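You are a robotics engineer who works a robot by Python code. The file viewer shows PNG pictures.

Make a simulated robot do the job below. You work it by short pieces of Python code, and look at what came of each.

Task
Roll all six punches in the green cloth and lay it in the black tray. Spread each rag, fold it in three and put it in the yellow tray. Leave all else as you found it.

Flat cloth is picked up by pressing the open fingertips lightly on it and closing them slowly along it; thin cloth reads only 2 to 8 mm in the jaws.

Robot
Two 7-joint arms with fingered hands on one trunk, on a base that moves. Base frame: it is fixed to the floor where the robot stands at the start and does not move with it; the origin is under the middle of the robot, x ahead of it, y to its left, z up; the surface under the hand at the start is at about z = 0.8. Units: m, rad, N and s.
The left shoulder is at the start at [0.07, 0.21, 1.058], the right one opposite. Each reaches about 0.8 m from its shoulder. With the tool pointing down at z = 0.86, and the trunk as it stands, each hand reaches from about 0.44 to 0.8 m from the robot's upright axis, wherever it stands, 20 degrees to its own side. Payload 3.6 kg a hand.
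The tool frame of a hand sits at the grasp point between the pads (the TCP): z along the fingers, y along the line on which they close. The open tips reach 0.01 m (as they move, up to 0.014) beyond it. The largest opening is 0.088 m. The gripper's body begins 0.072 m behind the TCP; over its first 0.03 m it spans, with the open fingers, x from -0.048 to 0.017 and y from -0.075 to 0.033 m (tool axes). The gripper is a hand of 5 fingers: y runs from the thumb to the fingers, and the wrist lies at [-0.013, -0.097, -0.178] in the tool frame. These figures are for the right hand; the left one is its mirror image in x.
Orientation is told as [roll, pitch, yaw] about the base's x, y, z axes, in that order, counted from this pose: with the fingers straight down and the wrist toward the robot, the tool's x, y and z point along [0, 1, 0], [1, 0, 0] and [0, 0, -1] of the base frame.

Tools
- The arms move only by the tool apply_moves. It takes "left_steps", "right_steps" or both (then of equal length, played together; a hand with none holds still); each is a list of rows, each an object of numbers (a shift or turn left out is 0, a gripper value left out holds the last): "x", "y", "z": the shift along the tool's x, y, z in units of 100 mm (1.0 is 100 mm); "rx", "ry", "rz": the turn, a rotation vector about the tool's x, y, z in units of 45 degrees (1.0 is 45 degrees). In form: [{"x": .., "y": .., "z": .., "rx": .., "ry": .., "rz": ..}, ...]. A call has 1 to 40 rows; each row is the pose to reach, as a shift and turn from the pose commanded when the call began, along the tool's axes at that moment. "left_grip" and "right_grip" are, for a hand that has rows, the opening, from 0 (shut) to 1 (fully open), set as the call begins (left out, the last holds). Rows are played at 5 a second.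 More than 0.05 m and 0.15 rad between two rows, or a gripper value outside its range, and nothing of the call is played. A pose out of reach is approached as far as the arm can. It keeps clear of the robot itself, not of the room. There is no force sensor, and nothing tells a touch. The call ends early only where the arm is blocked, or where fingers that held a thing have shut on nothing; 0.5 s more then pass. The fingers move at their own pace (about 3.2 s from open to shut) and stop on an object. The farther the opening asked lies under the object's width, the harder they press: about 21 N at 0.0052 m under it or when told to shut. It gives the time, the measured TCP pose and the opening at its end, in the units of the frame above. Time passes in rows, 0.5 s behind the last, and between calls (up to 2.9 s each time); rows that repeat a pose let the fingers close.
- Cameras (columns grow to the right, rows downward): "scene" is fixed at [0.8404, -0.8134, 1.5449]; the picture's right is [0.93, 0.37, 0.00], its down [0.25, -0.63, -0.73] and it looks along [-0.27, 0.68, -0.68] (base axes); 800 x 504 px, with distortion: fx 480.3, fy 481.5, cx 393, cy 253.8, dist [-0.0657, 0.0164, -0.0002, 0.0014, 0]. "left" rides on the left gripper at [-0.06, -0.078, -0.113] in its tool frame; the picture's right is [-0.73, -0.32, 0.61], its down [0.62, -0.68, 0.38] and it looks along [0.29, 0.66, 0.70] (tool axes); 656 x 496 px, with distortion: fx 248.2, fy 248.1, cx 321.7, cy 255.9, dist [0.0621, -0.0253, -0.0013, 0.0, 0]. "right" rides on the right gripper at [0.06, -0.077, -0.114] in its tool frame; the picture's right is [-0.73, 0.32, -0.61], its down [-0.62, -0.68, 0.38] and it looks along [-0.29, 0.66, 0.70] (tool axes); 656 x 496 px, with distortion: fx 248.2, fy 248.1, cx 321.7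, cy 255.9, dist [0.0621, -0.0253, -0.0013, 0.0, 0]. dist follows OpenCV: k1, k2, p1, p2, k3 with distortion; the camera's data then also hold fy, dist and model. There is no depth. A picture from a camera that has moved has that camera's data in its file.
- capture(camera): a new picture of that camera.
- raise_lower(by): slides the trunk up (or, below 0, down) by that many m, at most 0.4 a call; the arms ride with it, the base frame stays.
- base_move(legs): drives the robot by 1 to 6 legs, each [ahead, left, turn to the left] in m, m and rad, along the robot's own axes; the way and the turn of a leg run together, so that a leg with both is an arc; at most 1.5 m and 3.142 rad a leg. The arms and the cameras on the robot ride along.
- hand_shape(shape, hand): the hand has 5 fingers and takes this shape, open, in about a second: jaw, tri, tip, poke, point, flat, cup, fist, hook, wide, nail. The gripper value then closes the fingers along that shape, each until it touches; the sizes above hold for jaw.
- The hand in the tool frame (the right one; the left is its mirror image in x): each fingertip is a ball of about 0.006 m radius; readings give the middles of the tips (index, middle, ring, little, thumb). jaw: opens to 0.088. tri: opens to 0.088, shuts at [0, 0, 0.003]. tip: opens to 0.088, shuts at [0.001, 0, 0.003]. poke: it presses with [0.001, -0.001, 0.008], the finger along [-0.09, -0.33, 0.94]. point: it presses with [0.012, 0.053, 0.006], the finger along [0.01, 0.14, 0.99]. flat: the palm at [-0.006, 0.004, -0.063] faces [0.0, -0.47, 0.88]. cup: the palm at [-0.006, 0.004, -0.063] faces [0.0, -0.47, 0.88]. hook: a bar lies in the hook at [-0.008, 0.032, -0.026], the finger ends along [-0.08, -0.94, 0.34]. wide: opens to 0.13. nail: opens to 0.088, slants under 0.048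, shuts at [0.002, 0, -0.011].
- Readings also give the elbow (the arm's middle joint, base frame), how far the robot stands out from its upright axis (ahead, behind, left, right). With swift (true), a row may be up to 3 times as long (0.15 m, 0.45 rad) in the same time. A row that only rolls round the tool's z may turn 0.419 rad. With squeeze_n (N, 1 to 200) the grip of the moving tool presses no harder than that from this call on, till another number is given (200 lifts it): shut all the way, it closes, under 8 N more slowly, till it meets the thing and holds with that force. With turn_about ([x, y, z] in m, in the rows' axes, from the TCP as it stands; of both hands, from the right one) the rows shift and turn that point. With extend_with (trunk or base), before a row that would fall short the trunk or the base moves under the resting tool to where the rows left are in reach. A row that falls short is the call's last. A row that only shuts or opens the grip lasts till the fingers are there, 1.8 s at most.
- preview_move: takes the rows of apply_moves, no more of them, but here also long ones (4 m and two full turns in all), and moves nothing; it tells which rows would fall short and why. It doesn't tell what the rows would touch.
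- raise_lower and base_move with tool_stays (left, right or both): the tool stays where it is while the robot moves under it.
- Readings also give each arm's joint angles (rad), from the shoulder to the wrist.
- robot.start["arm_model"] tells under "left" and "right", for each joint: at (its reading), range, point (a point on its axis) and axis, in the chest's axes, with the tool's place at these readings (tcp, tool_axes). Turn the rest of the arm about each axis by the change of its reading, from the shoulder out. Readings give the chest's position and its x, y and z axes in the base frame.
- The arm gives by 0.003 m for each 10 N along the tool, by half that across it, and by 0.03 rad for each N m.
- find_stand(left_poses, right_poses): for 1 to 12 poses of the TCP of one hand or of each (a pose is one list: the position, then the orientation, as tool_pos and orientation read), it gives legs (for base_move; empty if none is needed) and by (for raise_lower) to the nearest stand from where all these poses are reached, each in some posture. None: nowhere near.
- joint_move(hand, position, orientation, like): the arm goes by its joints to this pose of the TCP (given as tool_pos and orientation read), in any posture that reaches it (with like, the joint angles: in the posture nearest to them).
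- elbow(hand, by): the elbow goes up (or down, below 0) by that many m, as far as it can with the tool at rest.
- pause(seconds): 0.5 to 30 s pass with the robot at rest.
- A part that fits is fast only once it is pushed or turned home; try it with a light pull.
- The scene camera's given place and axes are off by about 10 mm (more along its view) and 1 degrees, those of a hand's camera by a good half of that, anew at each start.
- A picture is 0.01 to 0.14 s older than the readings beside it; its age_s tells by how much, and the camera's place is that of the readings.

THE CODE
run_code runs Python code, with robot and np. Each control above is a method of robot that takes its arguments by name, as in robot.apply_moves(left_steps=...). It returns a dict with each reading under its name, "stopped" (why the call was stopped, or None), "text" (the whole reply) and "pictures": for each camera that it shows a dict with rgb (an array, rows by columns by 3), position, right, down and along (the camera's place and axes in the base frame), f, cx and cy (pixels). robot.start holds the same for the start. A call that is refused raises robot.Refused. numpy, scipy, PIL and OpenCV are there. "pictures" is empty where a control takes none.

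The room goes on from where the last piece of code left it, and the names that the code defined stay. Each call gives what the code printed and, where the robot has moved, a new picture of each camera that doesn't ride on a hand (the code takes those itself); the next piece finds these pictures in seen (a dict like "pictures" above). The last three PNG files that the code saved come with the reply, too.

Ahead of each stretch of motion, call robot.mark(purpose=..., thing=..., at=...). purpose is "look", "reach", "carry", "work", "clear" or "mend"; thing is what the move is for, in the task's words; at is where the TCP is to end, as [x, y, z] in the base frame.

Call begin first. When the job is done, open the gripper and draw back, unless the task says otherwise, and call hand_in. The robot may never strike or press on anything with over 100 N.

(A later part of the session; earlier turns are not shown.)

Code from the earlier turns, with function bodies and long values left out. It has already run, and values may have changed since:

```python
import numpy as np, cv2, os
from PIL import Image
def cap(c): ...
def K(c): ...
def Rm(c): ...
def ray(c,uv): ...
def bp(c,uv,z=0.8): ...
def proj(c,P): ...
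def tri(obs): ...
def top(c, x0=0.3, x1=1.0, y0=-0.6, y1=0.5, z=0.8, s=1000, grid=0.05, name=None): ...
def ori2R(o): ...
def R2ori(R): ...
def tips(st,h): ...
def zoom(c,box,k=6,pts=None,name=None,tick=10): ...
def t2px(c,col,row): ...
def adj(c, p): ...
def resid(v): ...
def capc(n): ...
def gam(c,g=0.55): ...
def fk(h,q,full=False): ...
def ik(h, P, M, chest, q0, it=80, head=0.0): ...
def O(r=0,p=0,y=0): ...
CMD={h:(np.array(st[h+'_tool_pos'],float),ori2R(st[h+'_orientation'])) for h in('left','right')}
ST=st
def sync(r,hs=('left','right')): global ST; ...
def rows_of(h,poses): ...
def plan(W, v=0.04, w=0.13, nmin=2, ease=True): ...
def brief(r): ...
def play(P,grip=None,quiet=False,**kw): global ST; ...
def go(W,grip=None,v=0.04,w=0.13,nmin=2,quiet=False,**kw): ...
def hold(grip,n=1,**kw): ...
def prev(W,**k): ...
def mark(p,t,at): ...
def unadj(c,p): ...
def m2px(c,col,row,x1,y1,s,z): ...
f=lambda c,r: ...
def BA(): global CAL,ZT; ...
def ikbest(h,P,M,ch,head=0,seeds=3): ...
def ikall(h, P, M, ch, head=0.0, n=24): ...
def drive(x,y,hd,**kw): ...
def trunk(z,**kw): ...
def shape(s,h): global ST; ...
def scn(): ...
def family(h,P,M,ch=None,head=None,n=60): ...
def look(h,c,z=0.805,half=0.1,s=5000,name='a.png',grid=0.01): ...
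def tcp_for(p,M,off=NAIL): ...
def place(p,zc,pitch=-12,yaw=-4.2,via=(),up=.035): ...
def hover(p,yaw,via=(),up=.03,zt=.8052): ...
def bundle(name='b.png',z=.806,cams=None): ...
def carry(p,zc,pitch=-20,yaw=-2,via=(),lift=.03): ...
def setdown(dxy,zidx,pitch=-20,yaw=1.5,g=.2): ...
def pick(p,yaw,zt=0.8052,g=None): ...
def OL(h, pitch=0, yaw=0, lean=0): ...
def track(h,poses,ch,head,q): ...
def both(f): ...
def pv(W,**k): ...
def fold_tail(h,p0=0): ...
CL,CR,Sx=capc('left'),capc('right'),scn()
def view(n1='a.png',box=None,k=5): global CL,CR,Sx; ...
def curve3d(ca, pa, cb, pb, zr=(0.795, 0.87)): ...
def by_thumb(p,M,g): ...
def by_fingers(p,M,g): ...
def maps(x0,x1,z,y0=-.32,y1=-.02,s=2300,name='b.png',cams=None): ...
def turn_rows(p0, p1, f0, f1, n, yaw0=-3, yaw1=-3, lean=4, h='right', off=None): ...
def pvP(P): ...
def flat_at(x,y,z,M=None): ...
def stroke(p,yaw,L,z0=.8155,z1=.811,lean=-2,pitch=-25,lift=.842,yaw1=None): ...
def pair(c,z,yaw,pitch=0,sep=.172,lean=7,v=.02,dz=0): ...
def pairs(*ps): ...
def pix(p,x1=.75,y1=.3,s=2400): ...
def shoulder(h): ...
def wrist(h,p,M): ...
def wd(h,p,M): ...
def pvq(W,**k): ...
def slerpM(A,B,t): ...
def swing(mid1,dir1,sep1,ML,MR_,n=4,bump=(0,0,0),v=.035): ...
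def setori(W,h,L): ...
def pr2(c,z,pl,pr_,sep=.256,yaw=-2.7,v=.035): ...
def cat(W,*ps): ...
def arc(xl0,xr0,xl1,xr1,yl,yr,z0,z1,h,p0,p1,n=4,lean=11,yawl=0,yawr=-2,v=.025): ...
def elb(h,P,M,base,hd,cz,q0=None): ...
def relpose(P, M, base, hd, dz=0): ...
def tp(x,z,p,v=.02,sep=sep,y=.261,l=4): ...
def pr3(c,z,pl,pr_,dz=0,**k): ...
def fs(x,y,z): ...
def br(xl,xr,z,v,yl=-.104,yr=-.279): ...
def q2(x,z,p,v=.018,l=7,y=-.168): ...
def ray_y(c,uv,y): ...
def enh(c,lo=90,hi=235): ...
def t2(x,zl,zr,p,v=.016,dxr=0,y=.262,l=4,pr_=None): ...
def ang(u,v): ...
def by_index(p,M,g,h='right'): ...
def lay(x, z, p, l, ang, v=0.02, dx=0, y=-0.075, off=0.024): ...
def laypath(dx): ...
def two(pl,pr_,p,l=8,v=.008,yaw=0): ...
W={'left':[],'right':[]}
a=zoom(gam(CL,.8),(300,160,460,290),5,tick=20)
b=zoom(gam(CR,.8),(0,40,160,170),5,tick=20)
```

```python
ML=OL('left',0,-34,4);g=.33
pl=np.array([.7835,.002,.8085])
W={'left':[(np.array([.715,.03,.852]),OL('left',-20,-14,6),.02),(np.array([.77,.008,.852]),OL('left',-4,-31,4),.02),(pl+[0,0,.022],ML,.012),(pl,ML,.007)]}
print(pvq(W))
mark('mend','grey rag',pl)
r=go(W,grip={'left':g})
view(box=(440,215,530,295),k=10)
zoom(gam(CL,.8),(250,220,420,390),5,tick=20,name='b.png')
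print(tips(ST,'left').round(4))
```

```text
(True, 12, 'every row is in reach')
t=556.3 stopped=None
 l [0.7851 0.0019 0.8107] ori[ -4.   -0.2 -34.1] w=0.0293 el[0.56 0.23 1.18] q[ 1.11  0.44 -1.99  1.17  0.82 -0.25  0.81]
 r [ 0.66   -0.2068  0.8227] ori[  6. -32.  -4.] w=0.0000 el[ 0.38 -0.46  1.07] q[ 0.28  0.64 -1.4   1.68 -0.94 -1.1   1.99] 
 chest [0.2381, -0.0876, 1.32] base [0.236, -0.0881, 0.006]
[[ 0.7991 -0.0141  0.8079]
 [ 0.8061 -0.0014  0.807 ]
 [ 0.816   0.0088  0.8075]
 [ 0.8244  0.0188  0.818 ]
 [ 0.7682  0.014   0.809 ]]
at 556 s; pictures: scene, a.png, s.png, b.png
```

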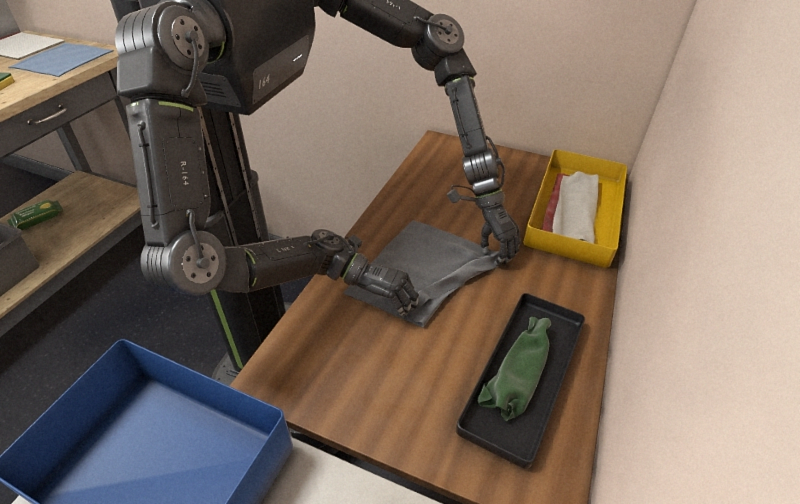

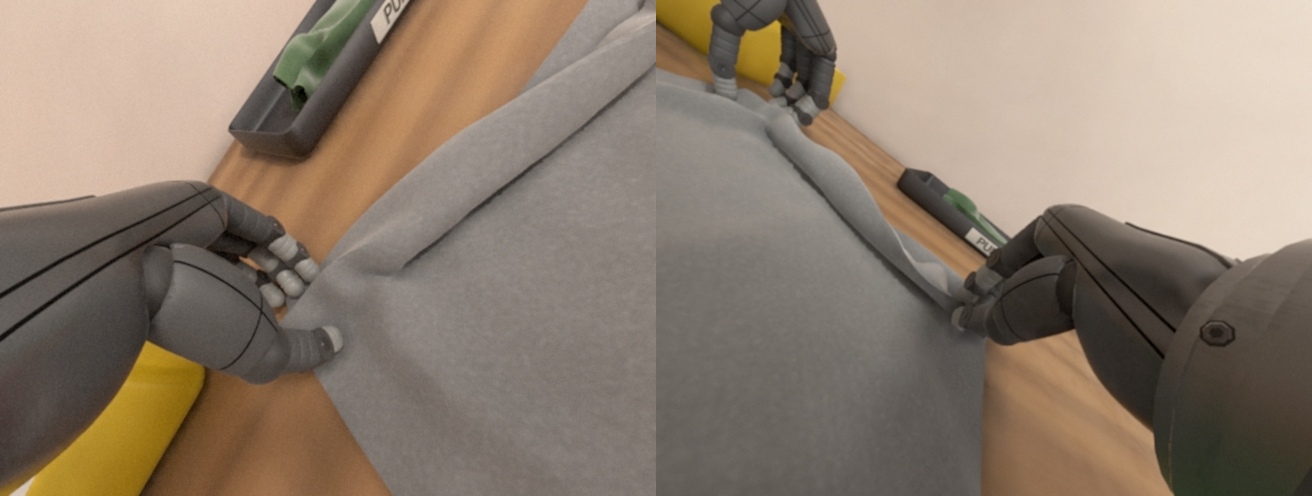

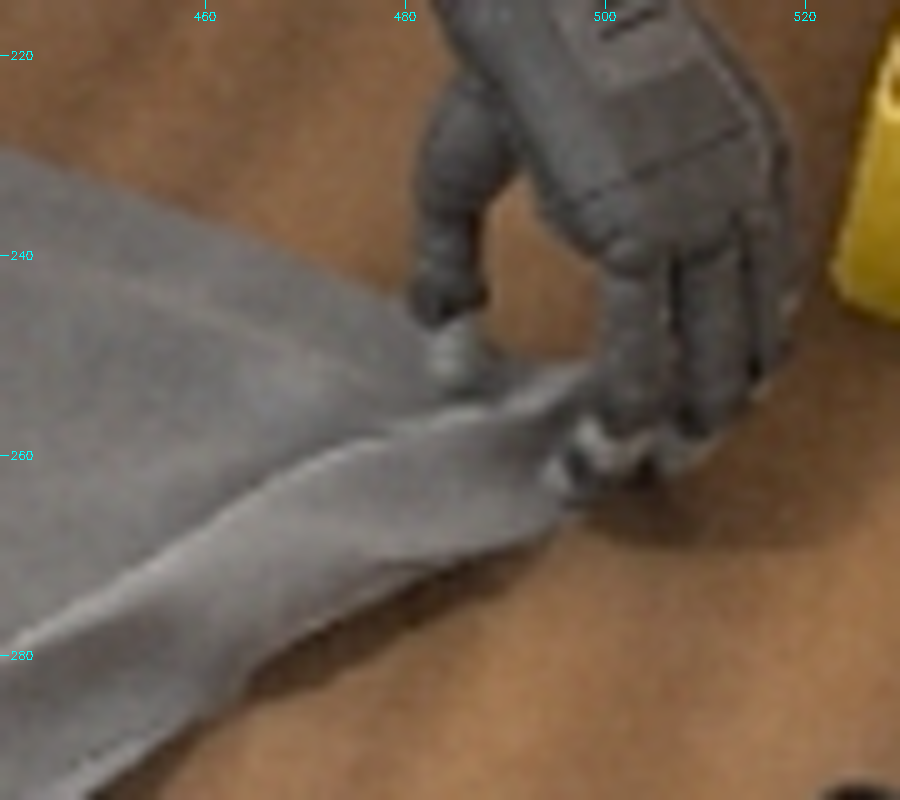

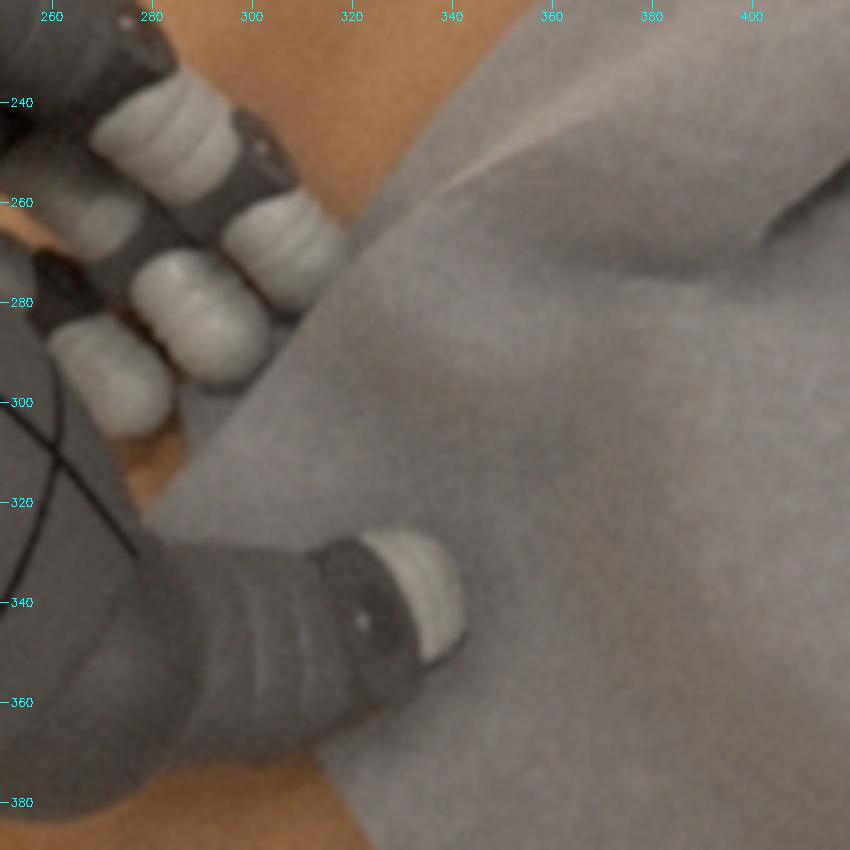

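```python
r=hold({'left':0},n=6,squeeze_n=9,quiet=True)
mark('work','grey rag',[.70,.03,.824])
W={'left':[(np.array([.776,.001,.835]),OL('left',-6,-32,5),.009),(np.array([.752,.011,.862]),OL('left',-16,-22,6),.012)]}
print([np.linalg.norm(w[0]-CMD['right'][0]).round(3) for w in W['left']])
r=go(W)
view(box=(330,190,520,350),k=5)
```

```text
[np.float64(0.238), np.float64(0.239)]
t=561.5 stopped=None
 l [0.7527 0.0108 0.8627] ori[ -6.1 -16.  -22.2] w=0.0000 el[0.46 0.3  1.12] q[ 0.63  0.7  -1.32  1.62 -0.   -0.51  1.18]
 r [ 0.6605 -0.2065  0.8226] ori[  5.9 -32.   -4. ] w=0.0000 el[ 0.38 -0.46  1.07] q[ 0.28  0.64 -1.4   1.68 -0.94 -1.1   1.99] 
 chest [0.2386, -0.0872, 1.32] base [0.236, -0.0881, 0.006]
at 562 s; pictures: scene, a.png, s.png
```

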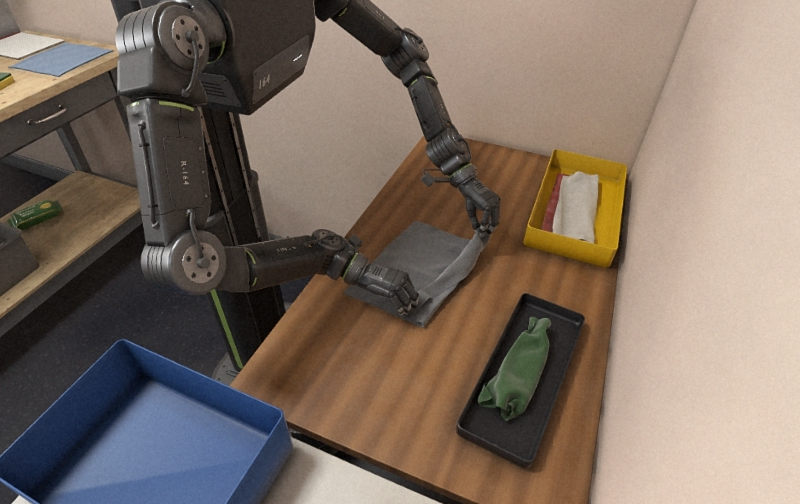

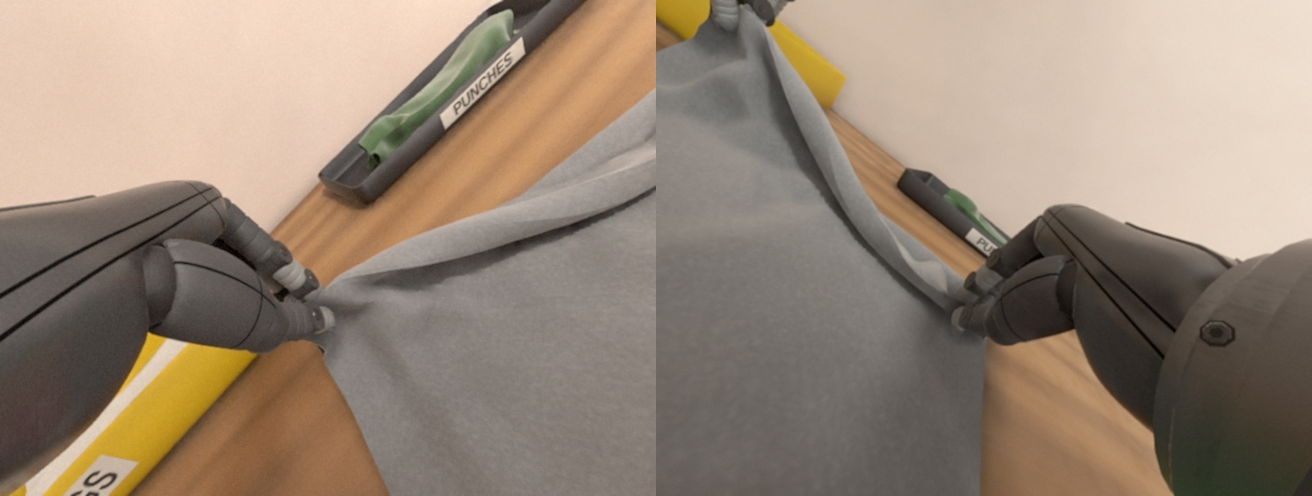

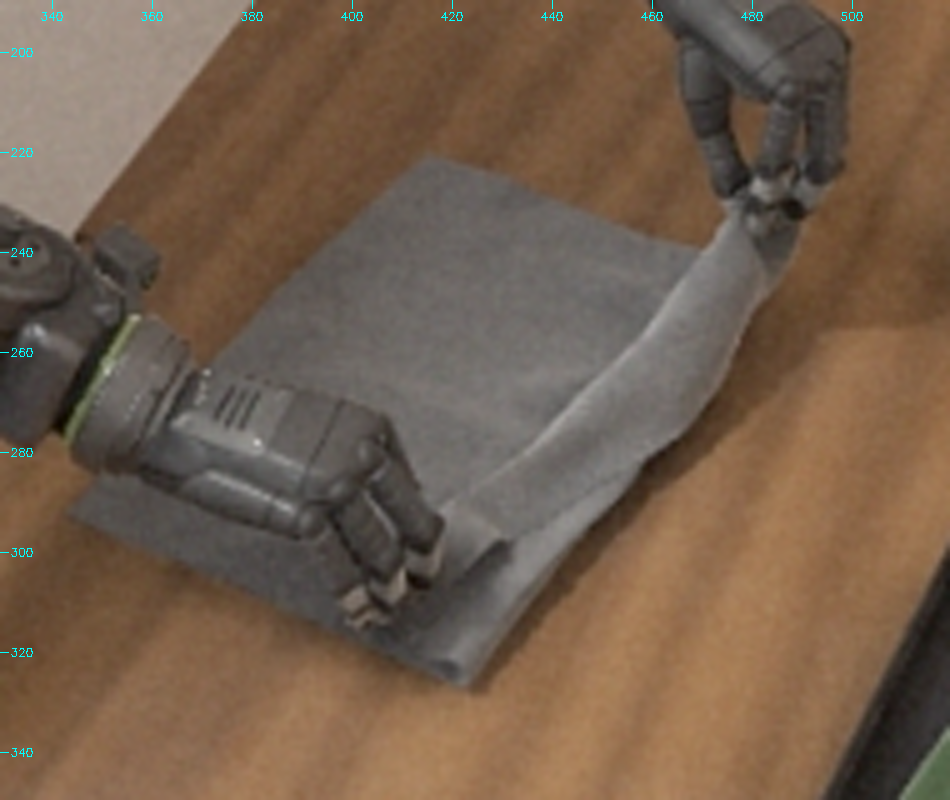

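```python
W={'left':[(np.array([.722,.022,.858]),OL('left',-24,-14,6),.011),(np.array([.697,.029,.838]),OL('left',-28,-8,6),.011),(np.array([.688,.031,.820]),OL('left',-26,-7,6),.009)],
   'right':[(np.array([.660,-.2065,.823]),OL('right',-30,-5,6),.011),(np.array([.658,-.2065,.822]),OL('right',-28,-6,6),.011),(np.array([.655,-.206,.819]),OL('right',-26,-7,6),.009)]}
r=go(W)
view(box=(330,190,520,350),k=5)
```

```text
t=566.1 stopped=None
 l [0.6883 0.0314 0.8203] ori[ -5.8 -26.2  -7.1] w=0.0000 el[0.35 0.28 1.06] q[ 0.1   0.61 -0.97  1.67 -0.8  -0.63  1.62]
 r [ 0.6551 -0.2067  0.8186] ori[  5.8 -26.   -6.9] w=0.0000 el[ 0.39 -0.46  1.07] q[ 0.3   0.64 -1.38  1.73 -0.78 -1.13  1.91] 
 chest [0.2379, -0.0871, 1.3191] base [0.236, -0.0881, 0.006]
at 566 s; pictures: scene, a.png, s.png
```

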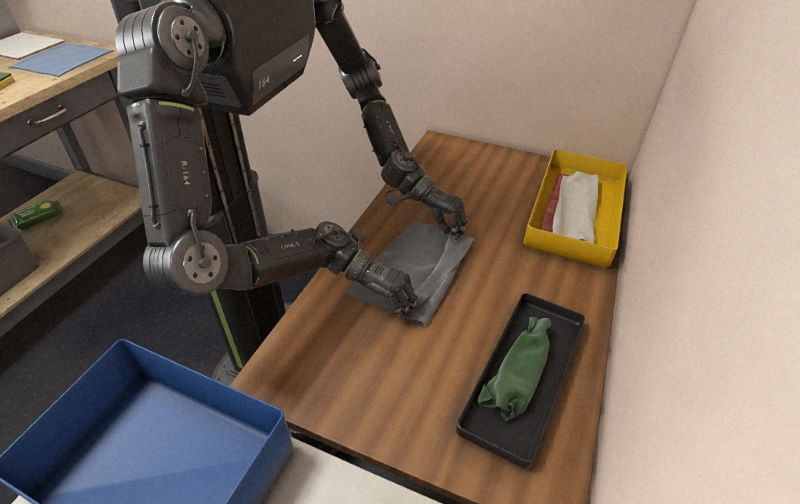

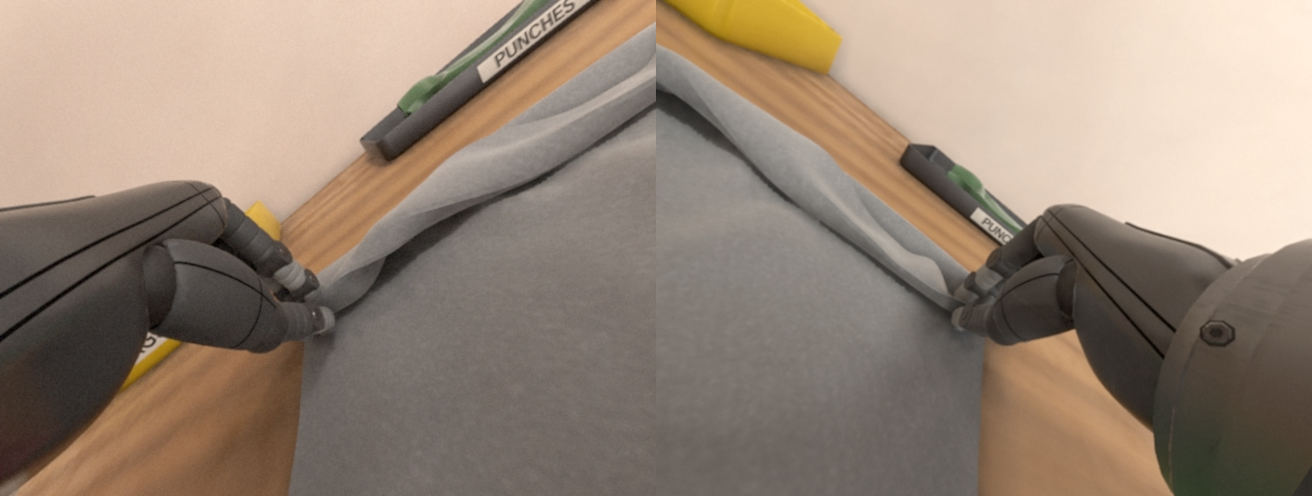

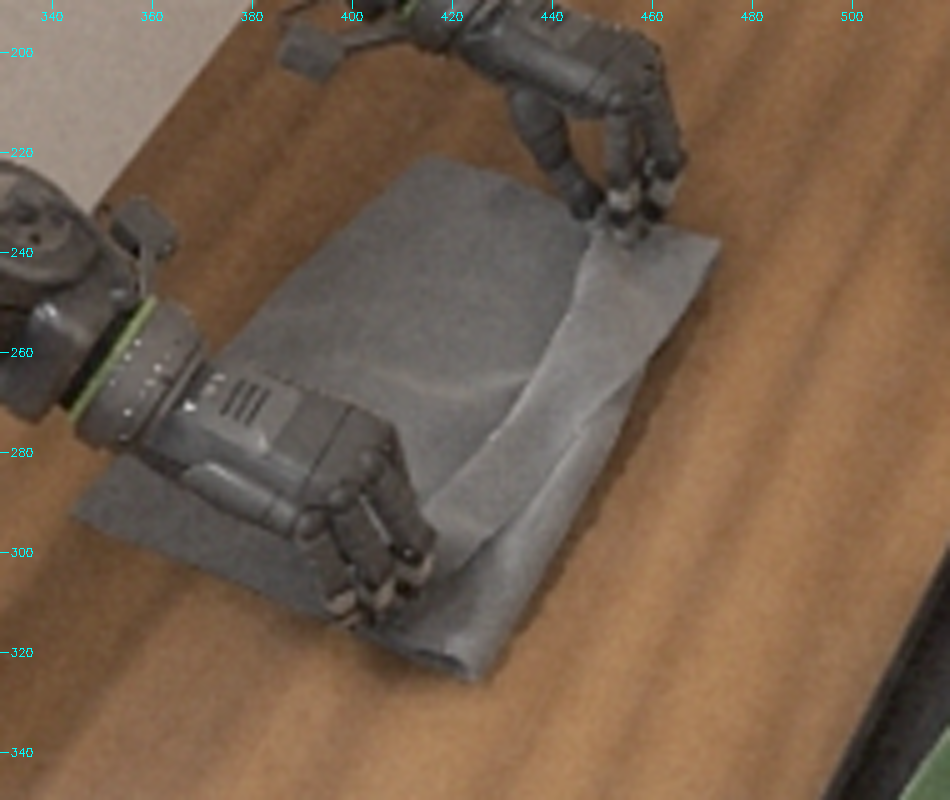

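```python
n=np.array([np.cos(np.radians(-8)),np.sin(np.radians(-8)),0]);pl0,pr0=CMD['left'][0].copy(),CMD['right'][0].copy()
def st(d,z,p,v): return two(np.r_[(pl0-n*d)[:2],z],np.r_[(pr0-n*d)[:2],z],p,l=5,v=v,yaw=-8)
W=cat({},st(.003,.821,-20,.002),st(.016,.823,-2,.004),st(.052,.824,4,.008),st(.075,.85,2,.012))
print(pvq(W,w=.09))
mark('clear','grey rag',W['left'][-1][0])
r=go(W,w=.09,grip={'left':.36,'right':.36})
view(box=(330,190,520,350),k=5)
```

```text
(True, 14, 'every row is in reach')
t=570.4 stopped=None
 l [0.6144 0.0411 0.8509] ori[-4.8  1.9 -7.8] w=0.0313 el[0.39 0.33 1.1 ] q[ 0.32  0.82 -1.17  2.03  0.06 -1.04  1.21]
 r [ 0.5805 -0.1958  0.8497] ori[ 5.2  2.  -8.1] w=0.0325 el[ 0.4  -0.48  1.09] q[ 0.34  0.74 -1.32  2.09 -0.11 -1.32  1.59] 
 chest [0.2378, -0.0871, 1.3194] base [0.236, -0.0881, 0.006]
at 570 s; pictures: scene, a.png, s.png
```

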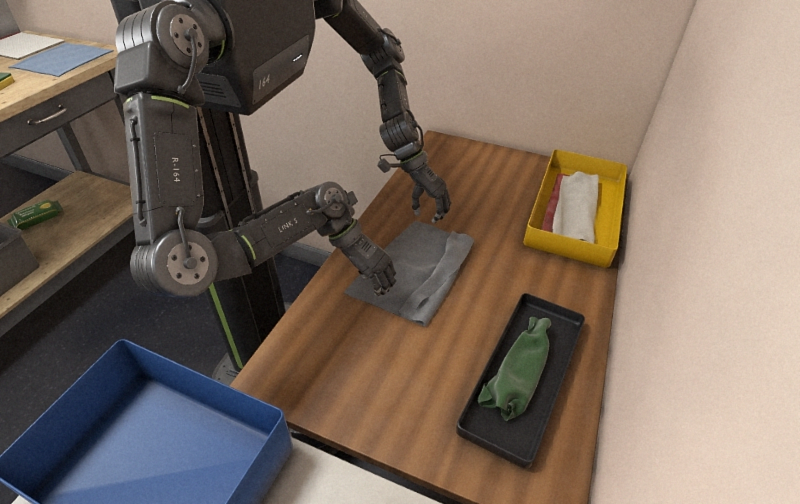

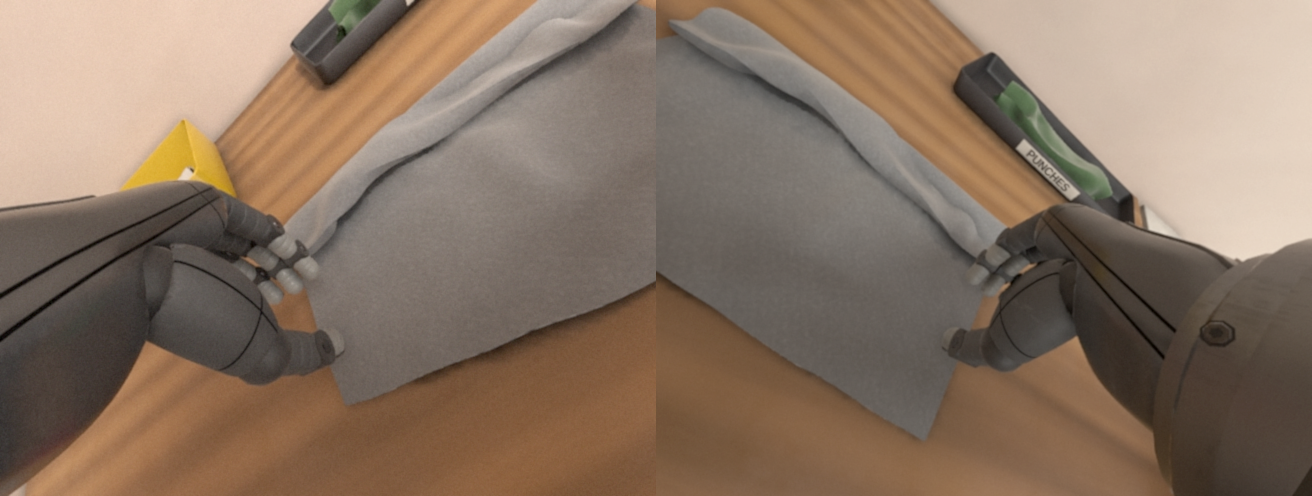

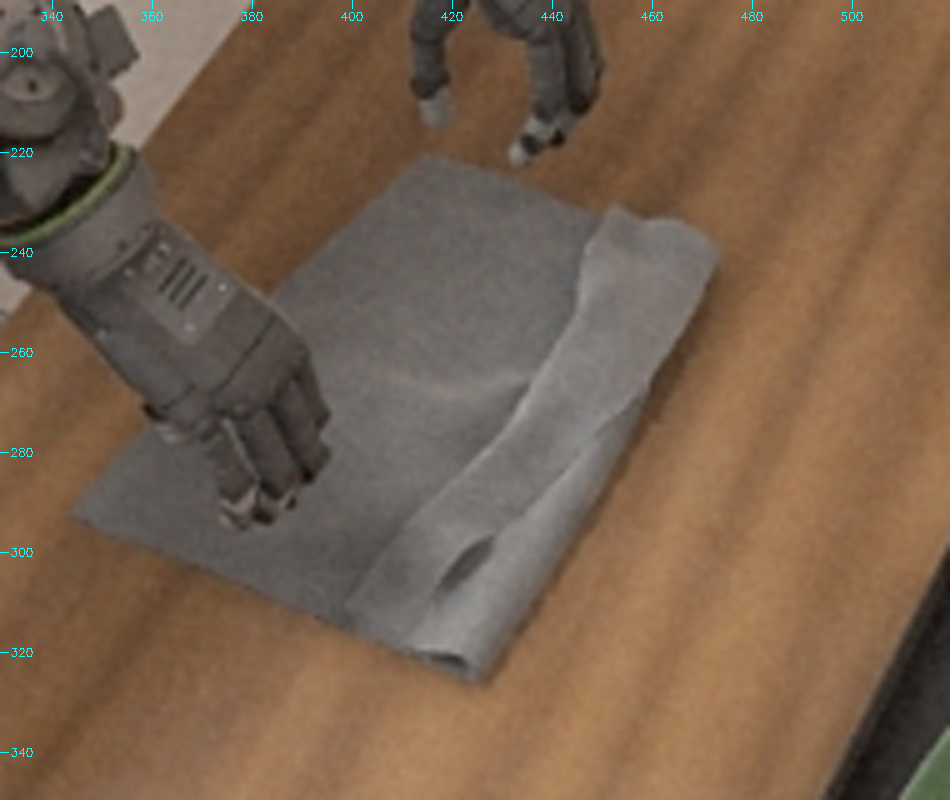

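```python
view(box=(390,220,485,335),k=9)
a=zoom(gam(CL,.9),(270,100,450,280),4,tick=20);b=zoom(gam(CR,.9),(200,120,380,300),4,tick=20);c=zoom(gam(CR,.9),(0,0,180,180),4,tick=20)
Image.fromarray(np.hstack([a,b,c])).save('b.png')
T=top(enh(Sx,40,150),.49,.79,-.28,.11,z=.808)
print(type(T))
```

```text
<class 'numpy.ndarray'>
at 570 s; pictures: a.png, s.png
```

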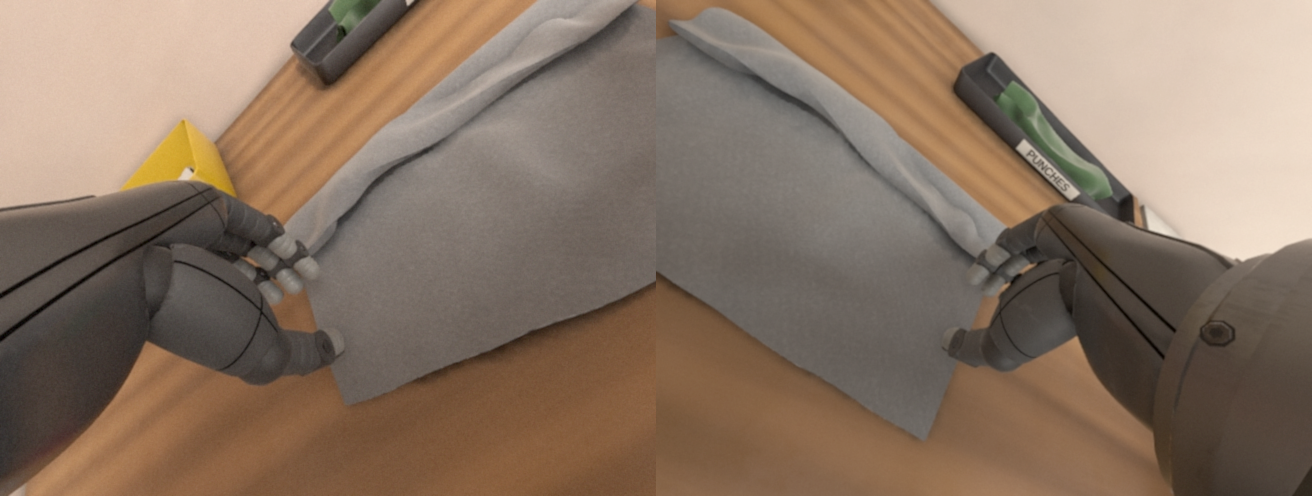

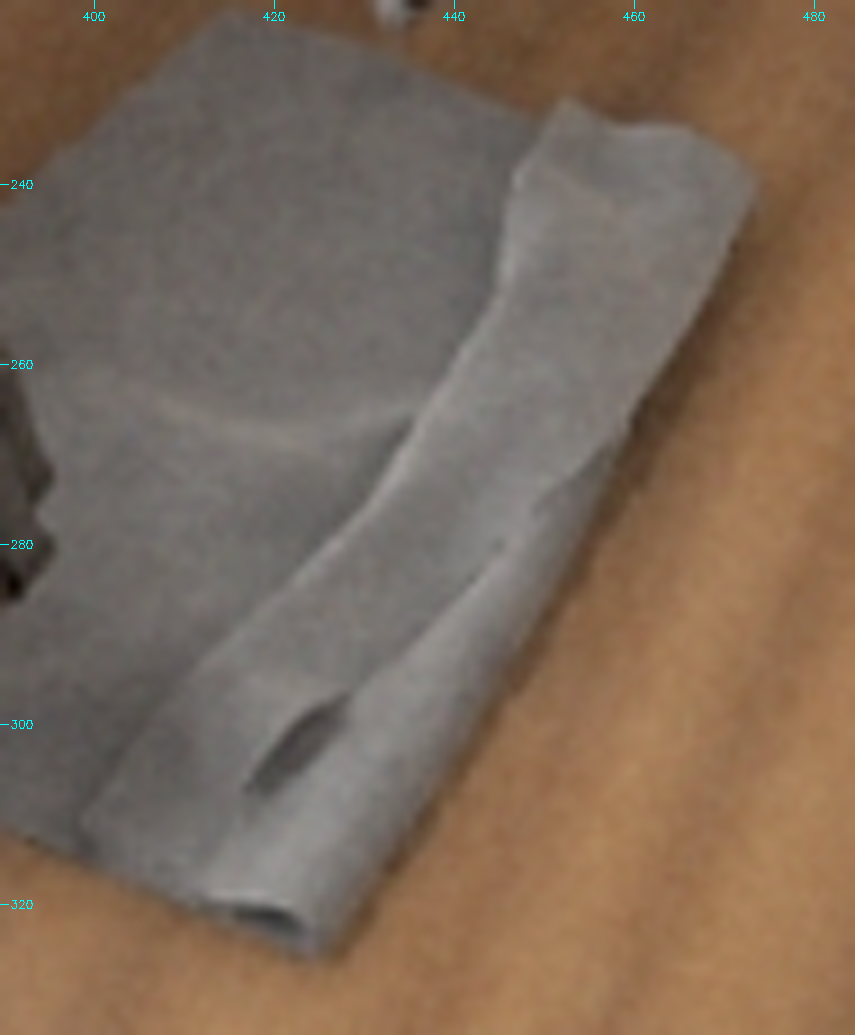

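```python
a=zoom(enh(CL,50,190),(270,100,450,280),4,tick=20);b=zoom(enh(CR,50,170),(200,120,380,300),4,tick=20);c=zoom(enh(CR,50,170),(0,0,180,180),4,tick=20)
Image.fromarray(np.vstack([np.hstack([a,b]),np.hstack([c,zoom(enh(CL,50,190),(476,0,656,180),4,tick=20)])])).save('z.png')
Image.fromarray(T).save('t.png')
```

```text
at 570 s; pictures: z.png, t.png
```

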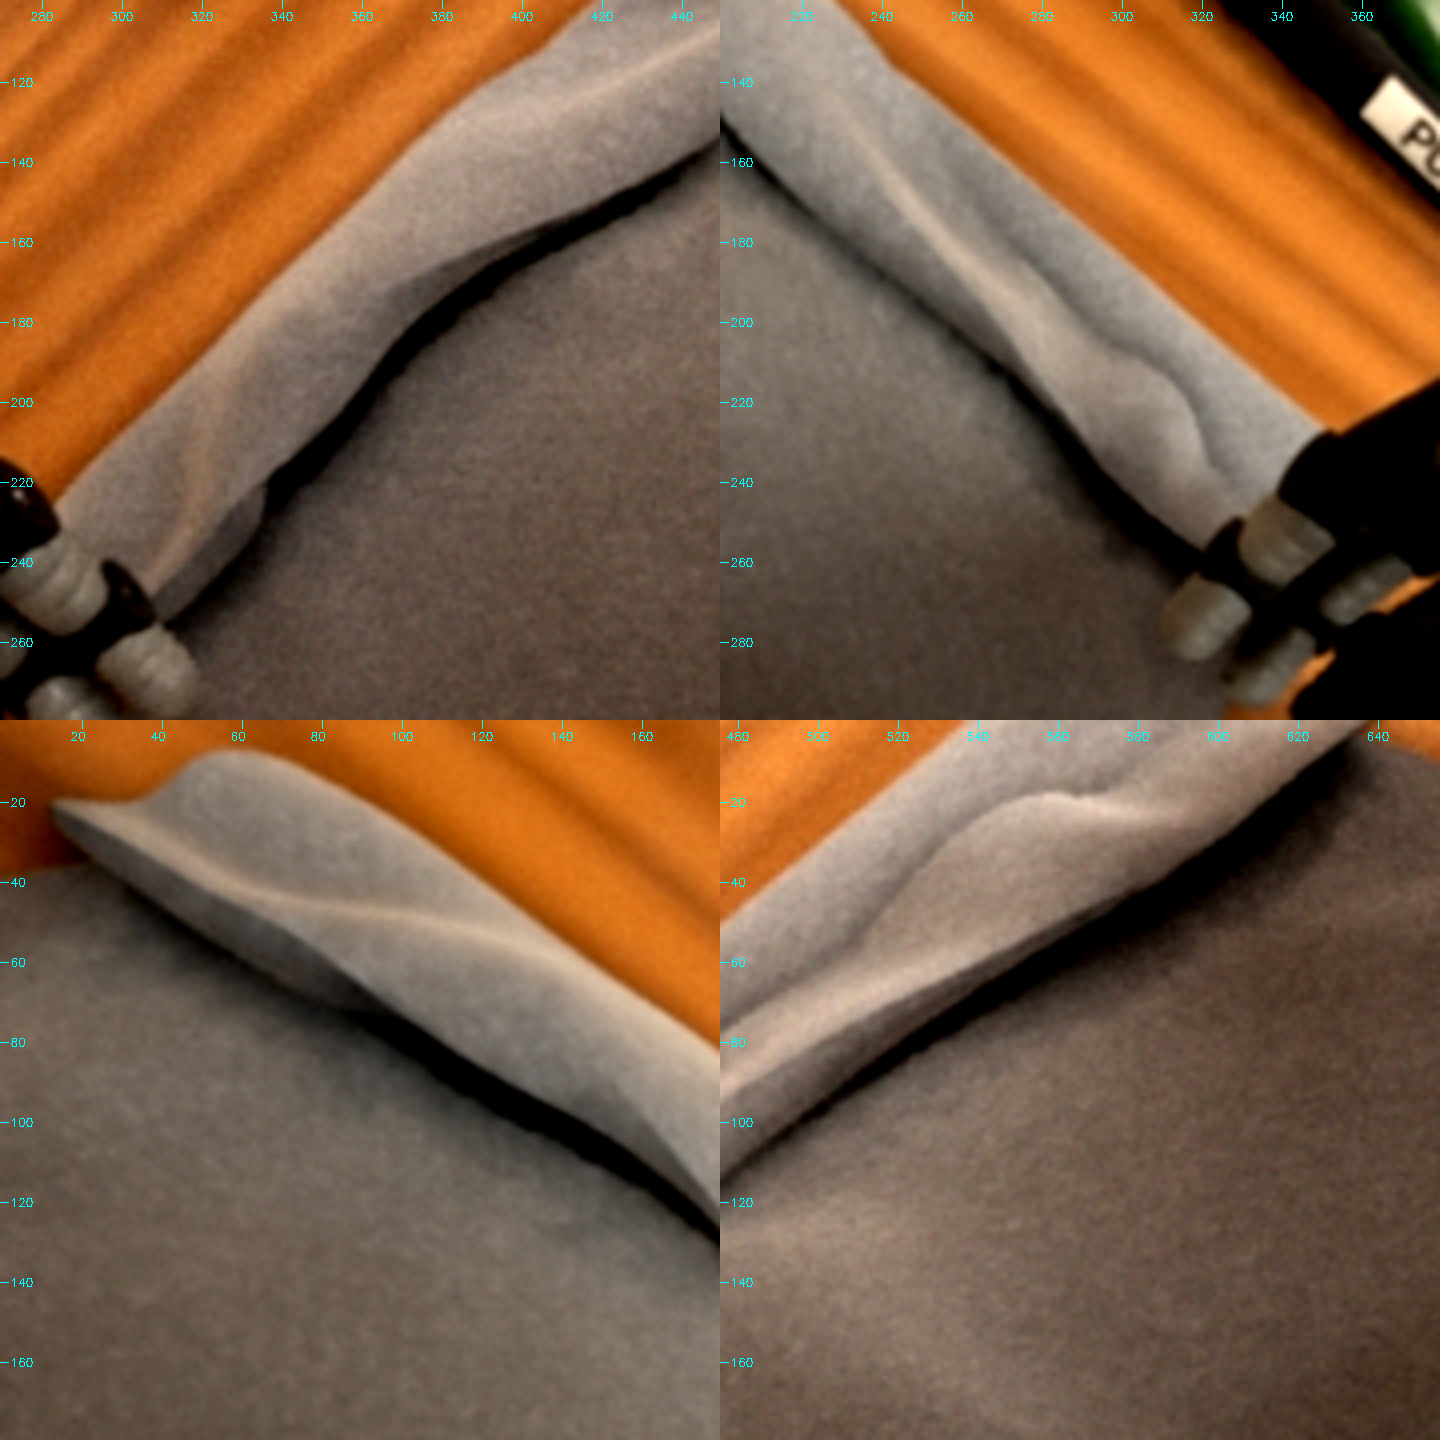

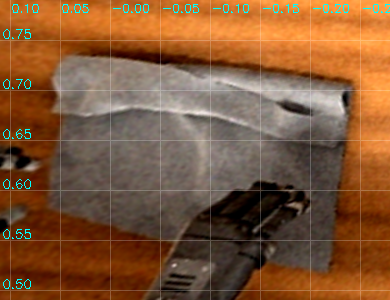

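```python
def avg(n,k=8):
    cs=[scn() if n=='scene' else capc(n) for _ in range(k)];c=dict(cs[0]);c['rgb']=np.mean([x['rgb'].astype(float) for x in cs],0);return c
SA=avg('scene',10)
def grayenh(c,lo,hi):
    d=dict(c);g=c['rgb'][...,2];g=np.clip((g-lo)*255/(hi-lo),0,255).astype(np.uint8);d['rgb']=np.dstack([g]*3);return d
print(SA['rgb'][250,455],SA['rgb'][240,460])
zoom(grayenh(SA,70,135),(420,222,482,290),14,name='s.png')
RA=avg('right',6)
zoom(grayenh(RA,85,150),(0,0,240,160),5,name='b.png',tick=20)
```

```text
[102.7  95.9  91.6] [98.1 94.5 92. ]
at 570 s; pictures: s.png, b.png
```

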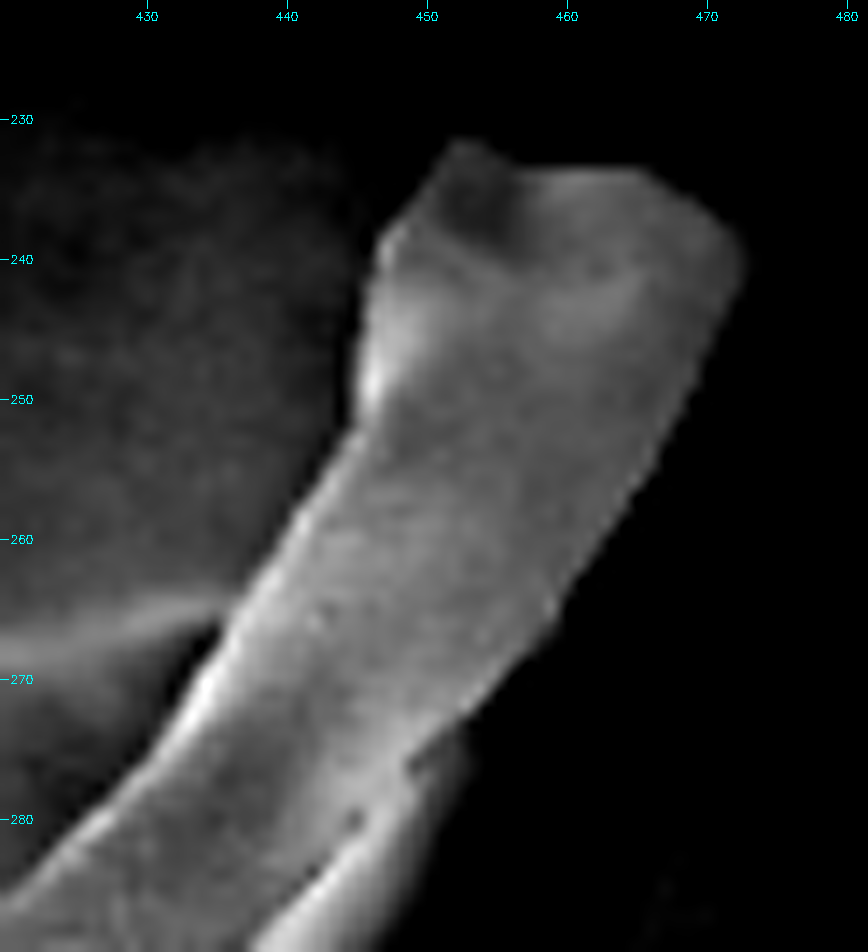

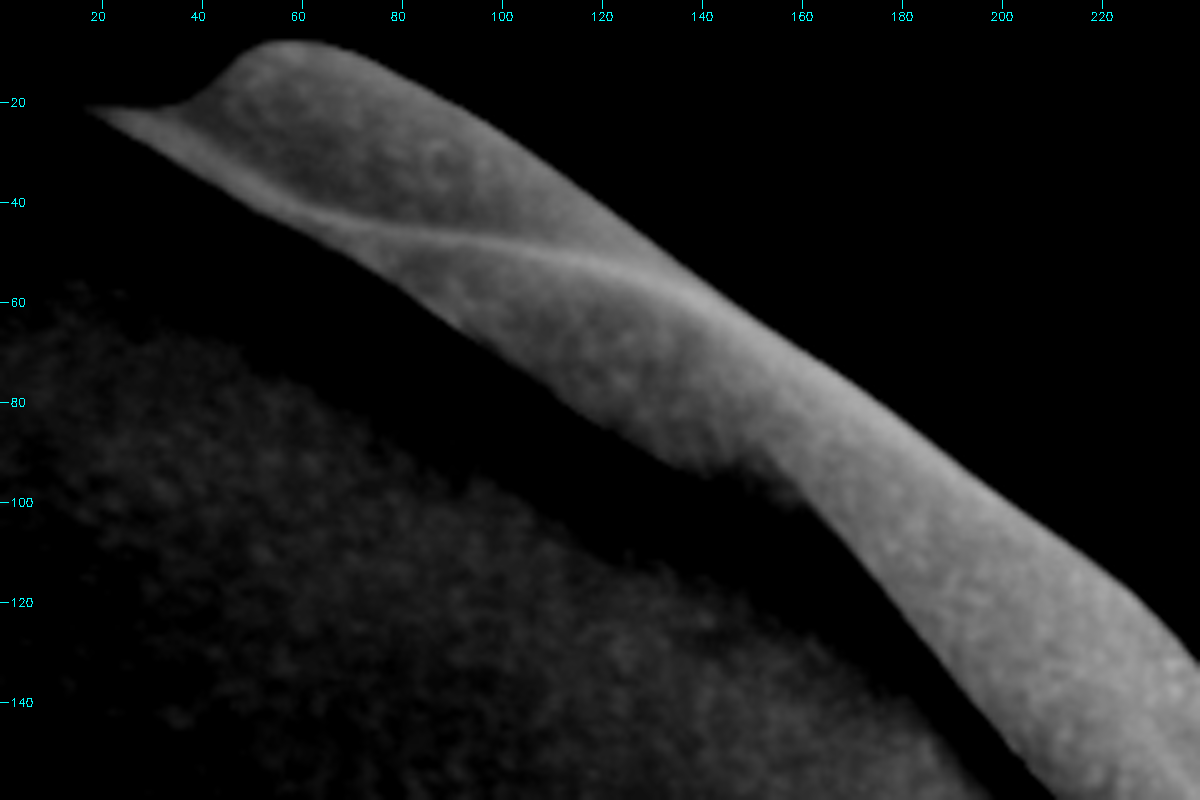

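```python
z=.803
print('L side',[bp(CL,uv,z).round(3).tolist() for uv in[(347,405),(330,365),(318,330),(307,290)]])
print('L near',[bp(CL,uv,z).round(3).tolist() for uv in[(410,381),(480,352),(560,320),(655,286)]])
print('L apex',[bp(CL,uv,.808).round(3).tolist() for uv in[(312,255),(335,222),(365,190),(400,163),(450,138)]])
print('R side',[bp(CR,uv,z).round(3).tolist() for uv in[(270,440),(290,390),(312,330),(326,295)]])
print('R near',[bp(CR,uv,z).round(3).tolist() for uv in[(200,398),(100,337),(0,275)]])
print('R apex',[bp(CR,uv,.808).round(3).tolist() for uv in[(320,258),(295,237),(272,212),(240,186),(200,150)]])
print(tri([(Sx,(452.5,231.5)),(CR,(14,21))]))
```

```text
L side [[0.578, 0.072, 0.803], [0.603, 0.07, 0.803], [0.627, 0.065, 0.803], [0.66, 0.057, 0.803]]
L near [[0.568, 0.033, 0.803], [0.559, -0.004, 0.803], [0.551, -0.038, 0.803], [0.54, -0.072, 0.803]]
L apex [[0.68, 0.036, 0.808], [0.688, 0.004, 0.808], [0.691, -0.032, 0.808], [0.685, -0.064, 0.808], [0.668, -0.095, 0.808]]
R side [[0.513, -0.213, 0.803], [0.541, -0.216, 0.803], [0.585, -0.22, 0.803], [0.619, -0.224, 0.803]]
R near [[0.522, -0.165, 0.803], [0.534, -0.106, 0.803], [0.544, -0.056, 0.803]]
R apex [[0.647, -0.207, 0.808], [0.653, -0.178, 0.808], [0.663, -0.15, 0.808], [0.669, -0.118, 0.808], [0.679, -0.079, 0.808]]
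(array([0.6808, 0.0493, 0.8134]), [array([ 0.1, -0.4]), array([1. , 1.6])])
at 570 s; pictures: none, as the robot has not moved
```

```python
W=cat({},two((.641,.040,.826),(.598,-.202,.826),1,l=4,v=.012,yaw=-10),two((.651,.039,.8145),(.604,-.204,.8145),0,l=4,v=.006,yaw=-10),two((.655,.038,.8075),(.606,-.204,.8075),0,l=4,v=.005,yaw=-10))
mark('mend','grey rag',W['left'][-1][0])
print(pvq(W))
r=go(W)
view(box=(330,190,520,350),k=5)
print(tips(ST,'left').round(4));print(tips(ST,'right').round(4))
```

```text
(True, 9, 'every row is in reach')
t=572.8 stopped=None
 l [0.6545 0.037  0.8103] ori[ -4.2  -0.1 -10.1] w=0.0319 el[0.4  0.3  1.09] q[ 0.36  0.71 -1.18  1.78  0.05 -0.87  1.14]
 r [ 0.6059 -0.2045  0.8105] ori[ 4.1  0.  -9.8] w=0.0331 el[ 0.4  -0.47  1.08] q[ 0.35  0.68 -1.33  1.89 -0.16 -1.22  1.63] 
 chest [0.2362, -0.0871, 1.3192] base [0.236, -0.0881, 0.006]
[[0.6748 0.0284 0.8076]
 [0.6756 0.0418 0.8068]
 [0.6805 0.0555 0.8081]
 [0.6843 0.069  0.8171]
 [0.6324 0.0411 0.8071]]
[[ 0.6282 -0.2034  0.8076]
 [ 0.6251 -0.2168  0.8073]
 [ 0.6236 -0.2308  0.8094]
 [ 0.6232 -0.2441  0.8179]
 [ 0.583  -0.2008  0.8084]]
at 573 s; pictures: scene, a.png, s.png
```

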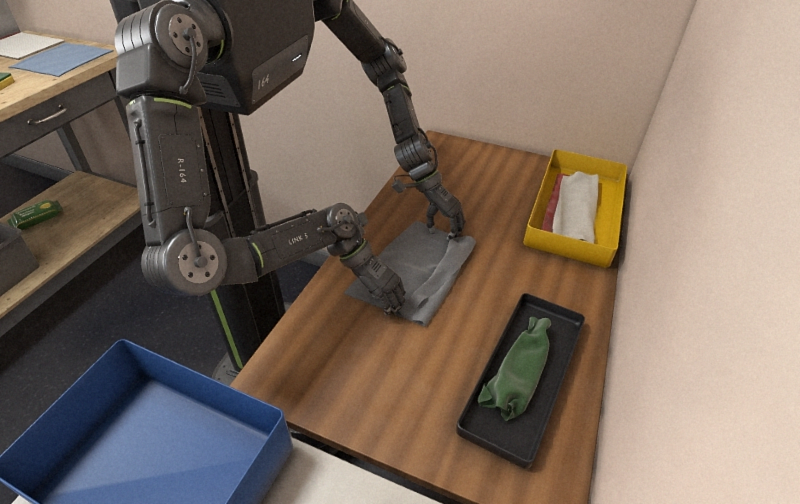

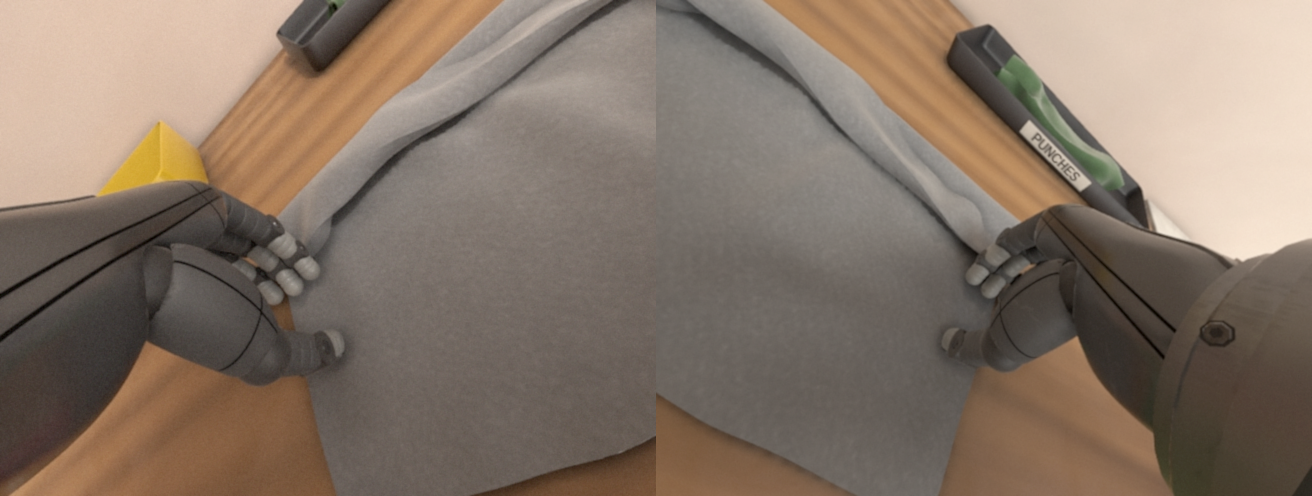

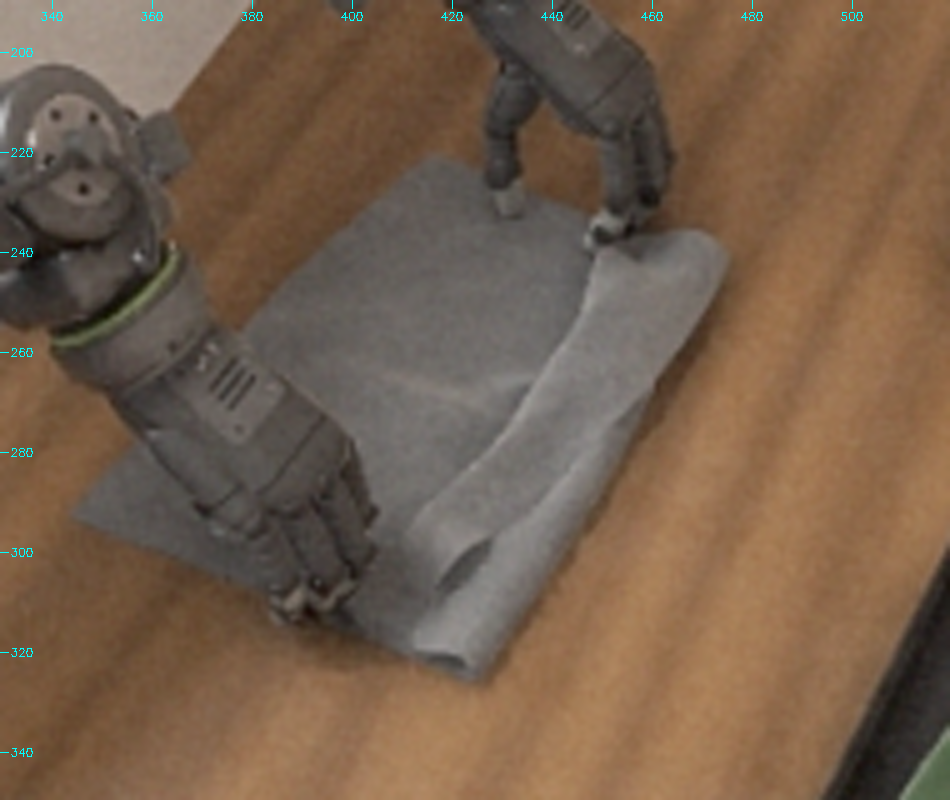

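```python
r=hold({'left':0,'right':0},n=7,squeeze_n=8,quiet=True)
W=cat({},two((.653,.035,.828),(.607,-.202,.828),0,l=5,v=.007,yaw=-9),two((.648,.035,.86),(.607,-.203,.86),0,l=6,v=.012,yaw=-8))
r=go(W)
view(box=(330,170,520,340),k=5)
```

```text
t=578.1 stopped=None
 l [0.6478 0.0345 0.8608] ori[-5.8 -0.1 -8.3] w=0.0000 el[0.4  0.32 1.1 ] q[ 0.39  0.78 -1.16  1.97  0.11 -1.    1.18]
 r [ 0.6065 -0.2035  0.8601] ori[ 5.7  0.2 -7.9] w=0.0000 el[ 0.41 -0.49  1.1 ] q[ 0.39  0.76 -1.31  2.08 -0.08 -1.29  1.58] 
 chest [0.2381, -0.0871, 1.3193] base [0.236, -0.0881, 0.006]
at 578 s; pictures: scene, a.png, s.png
```

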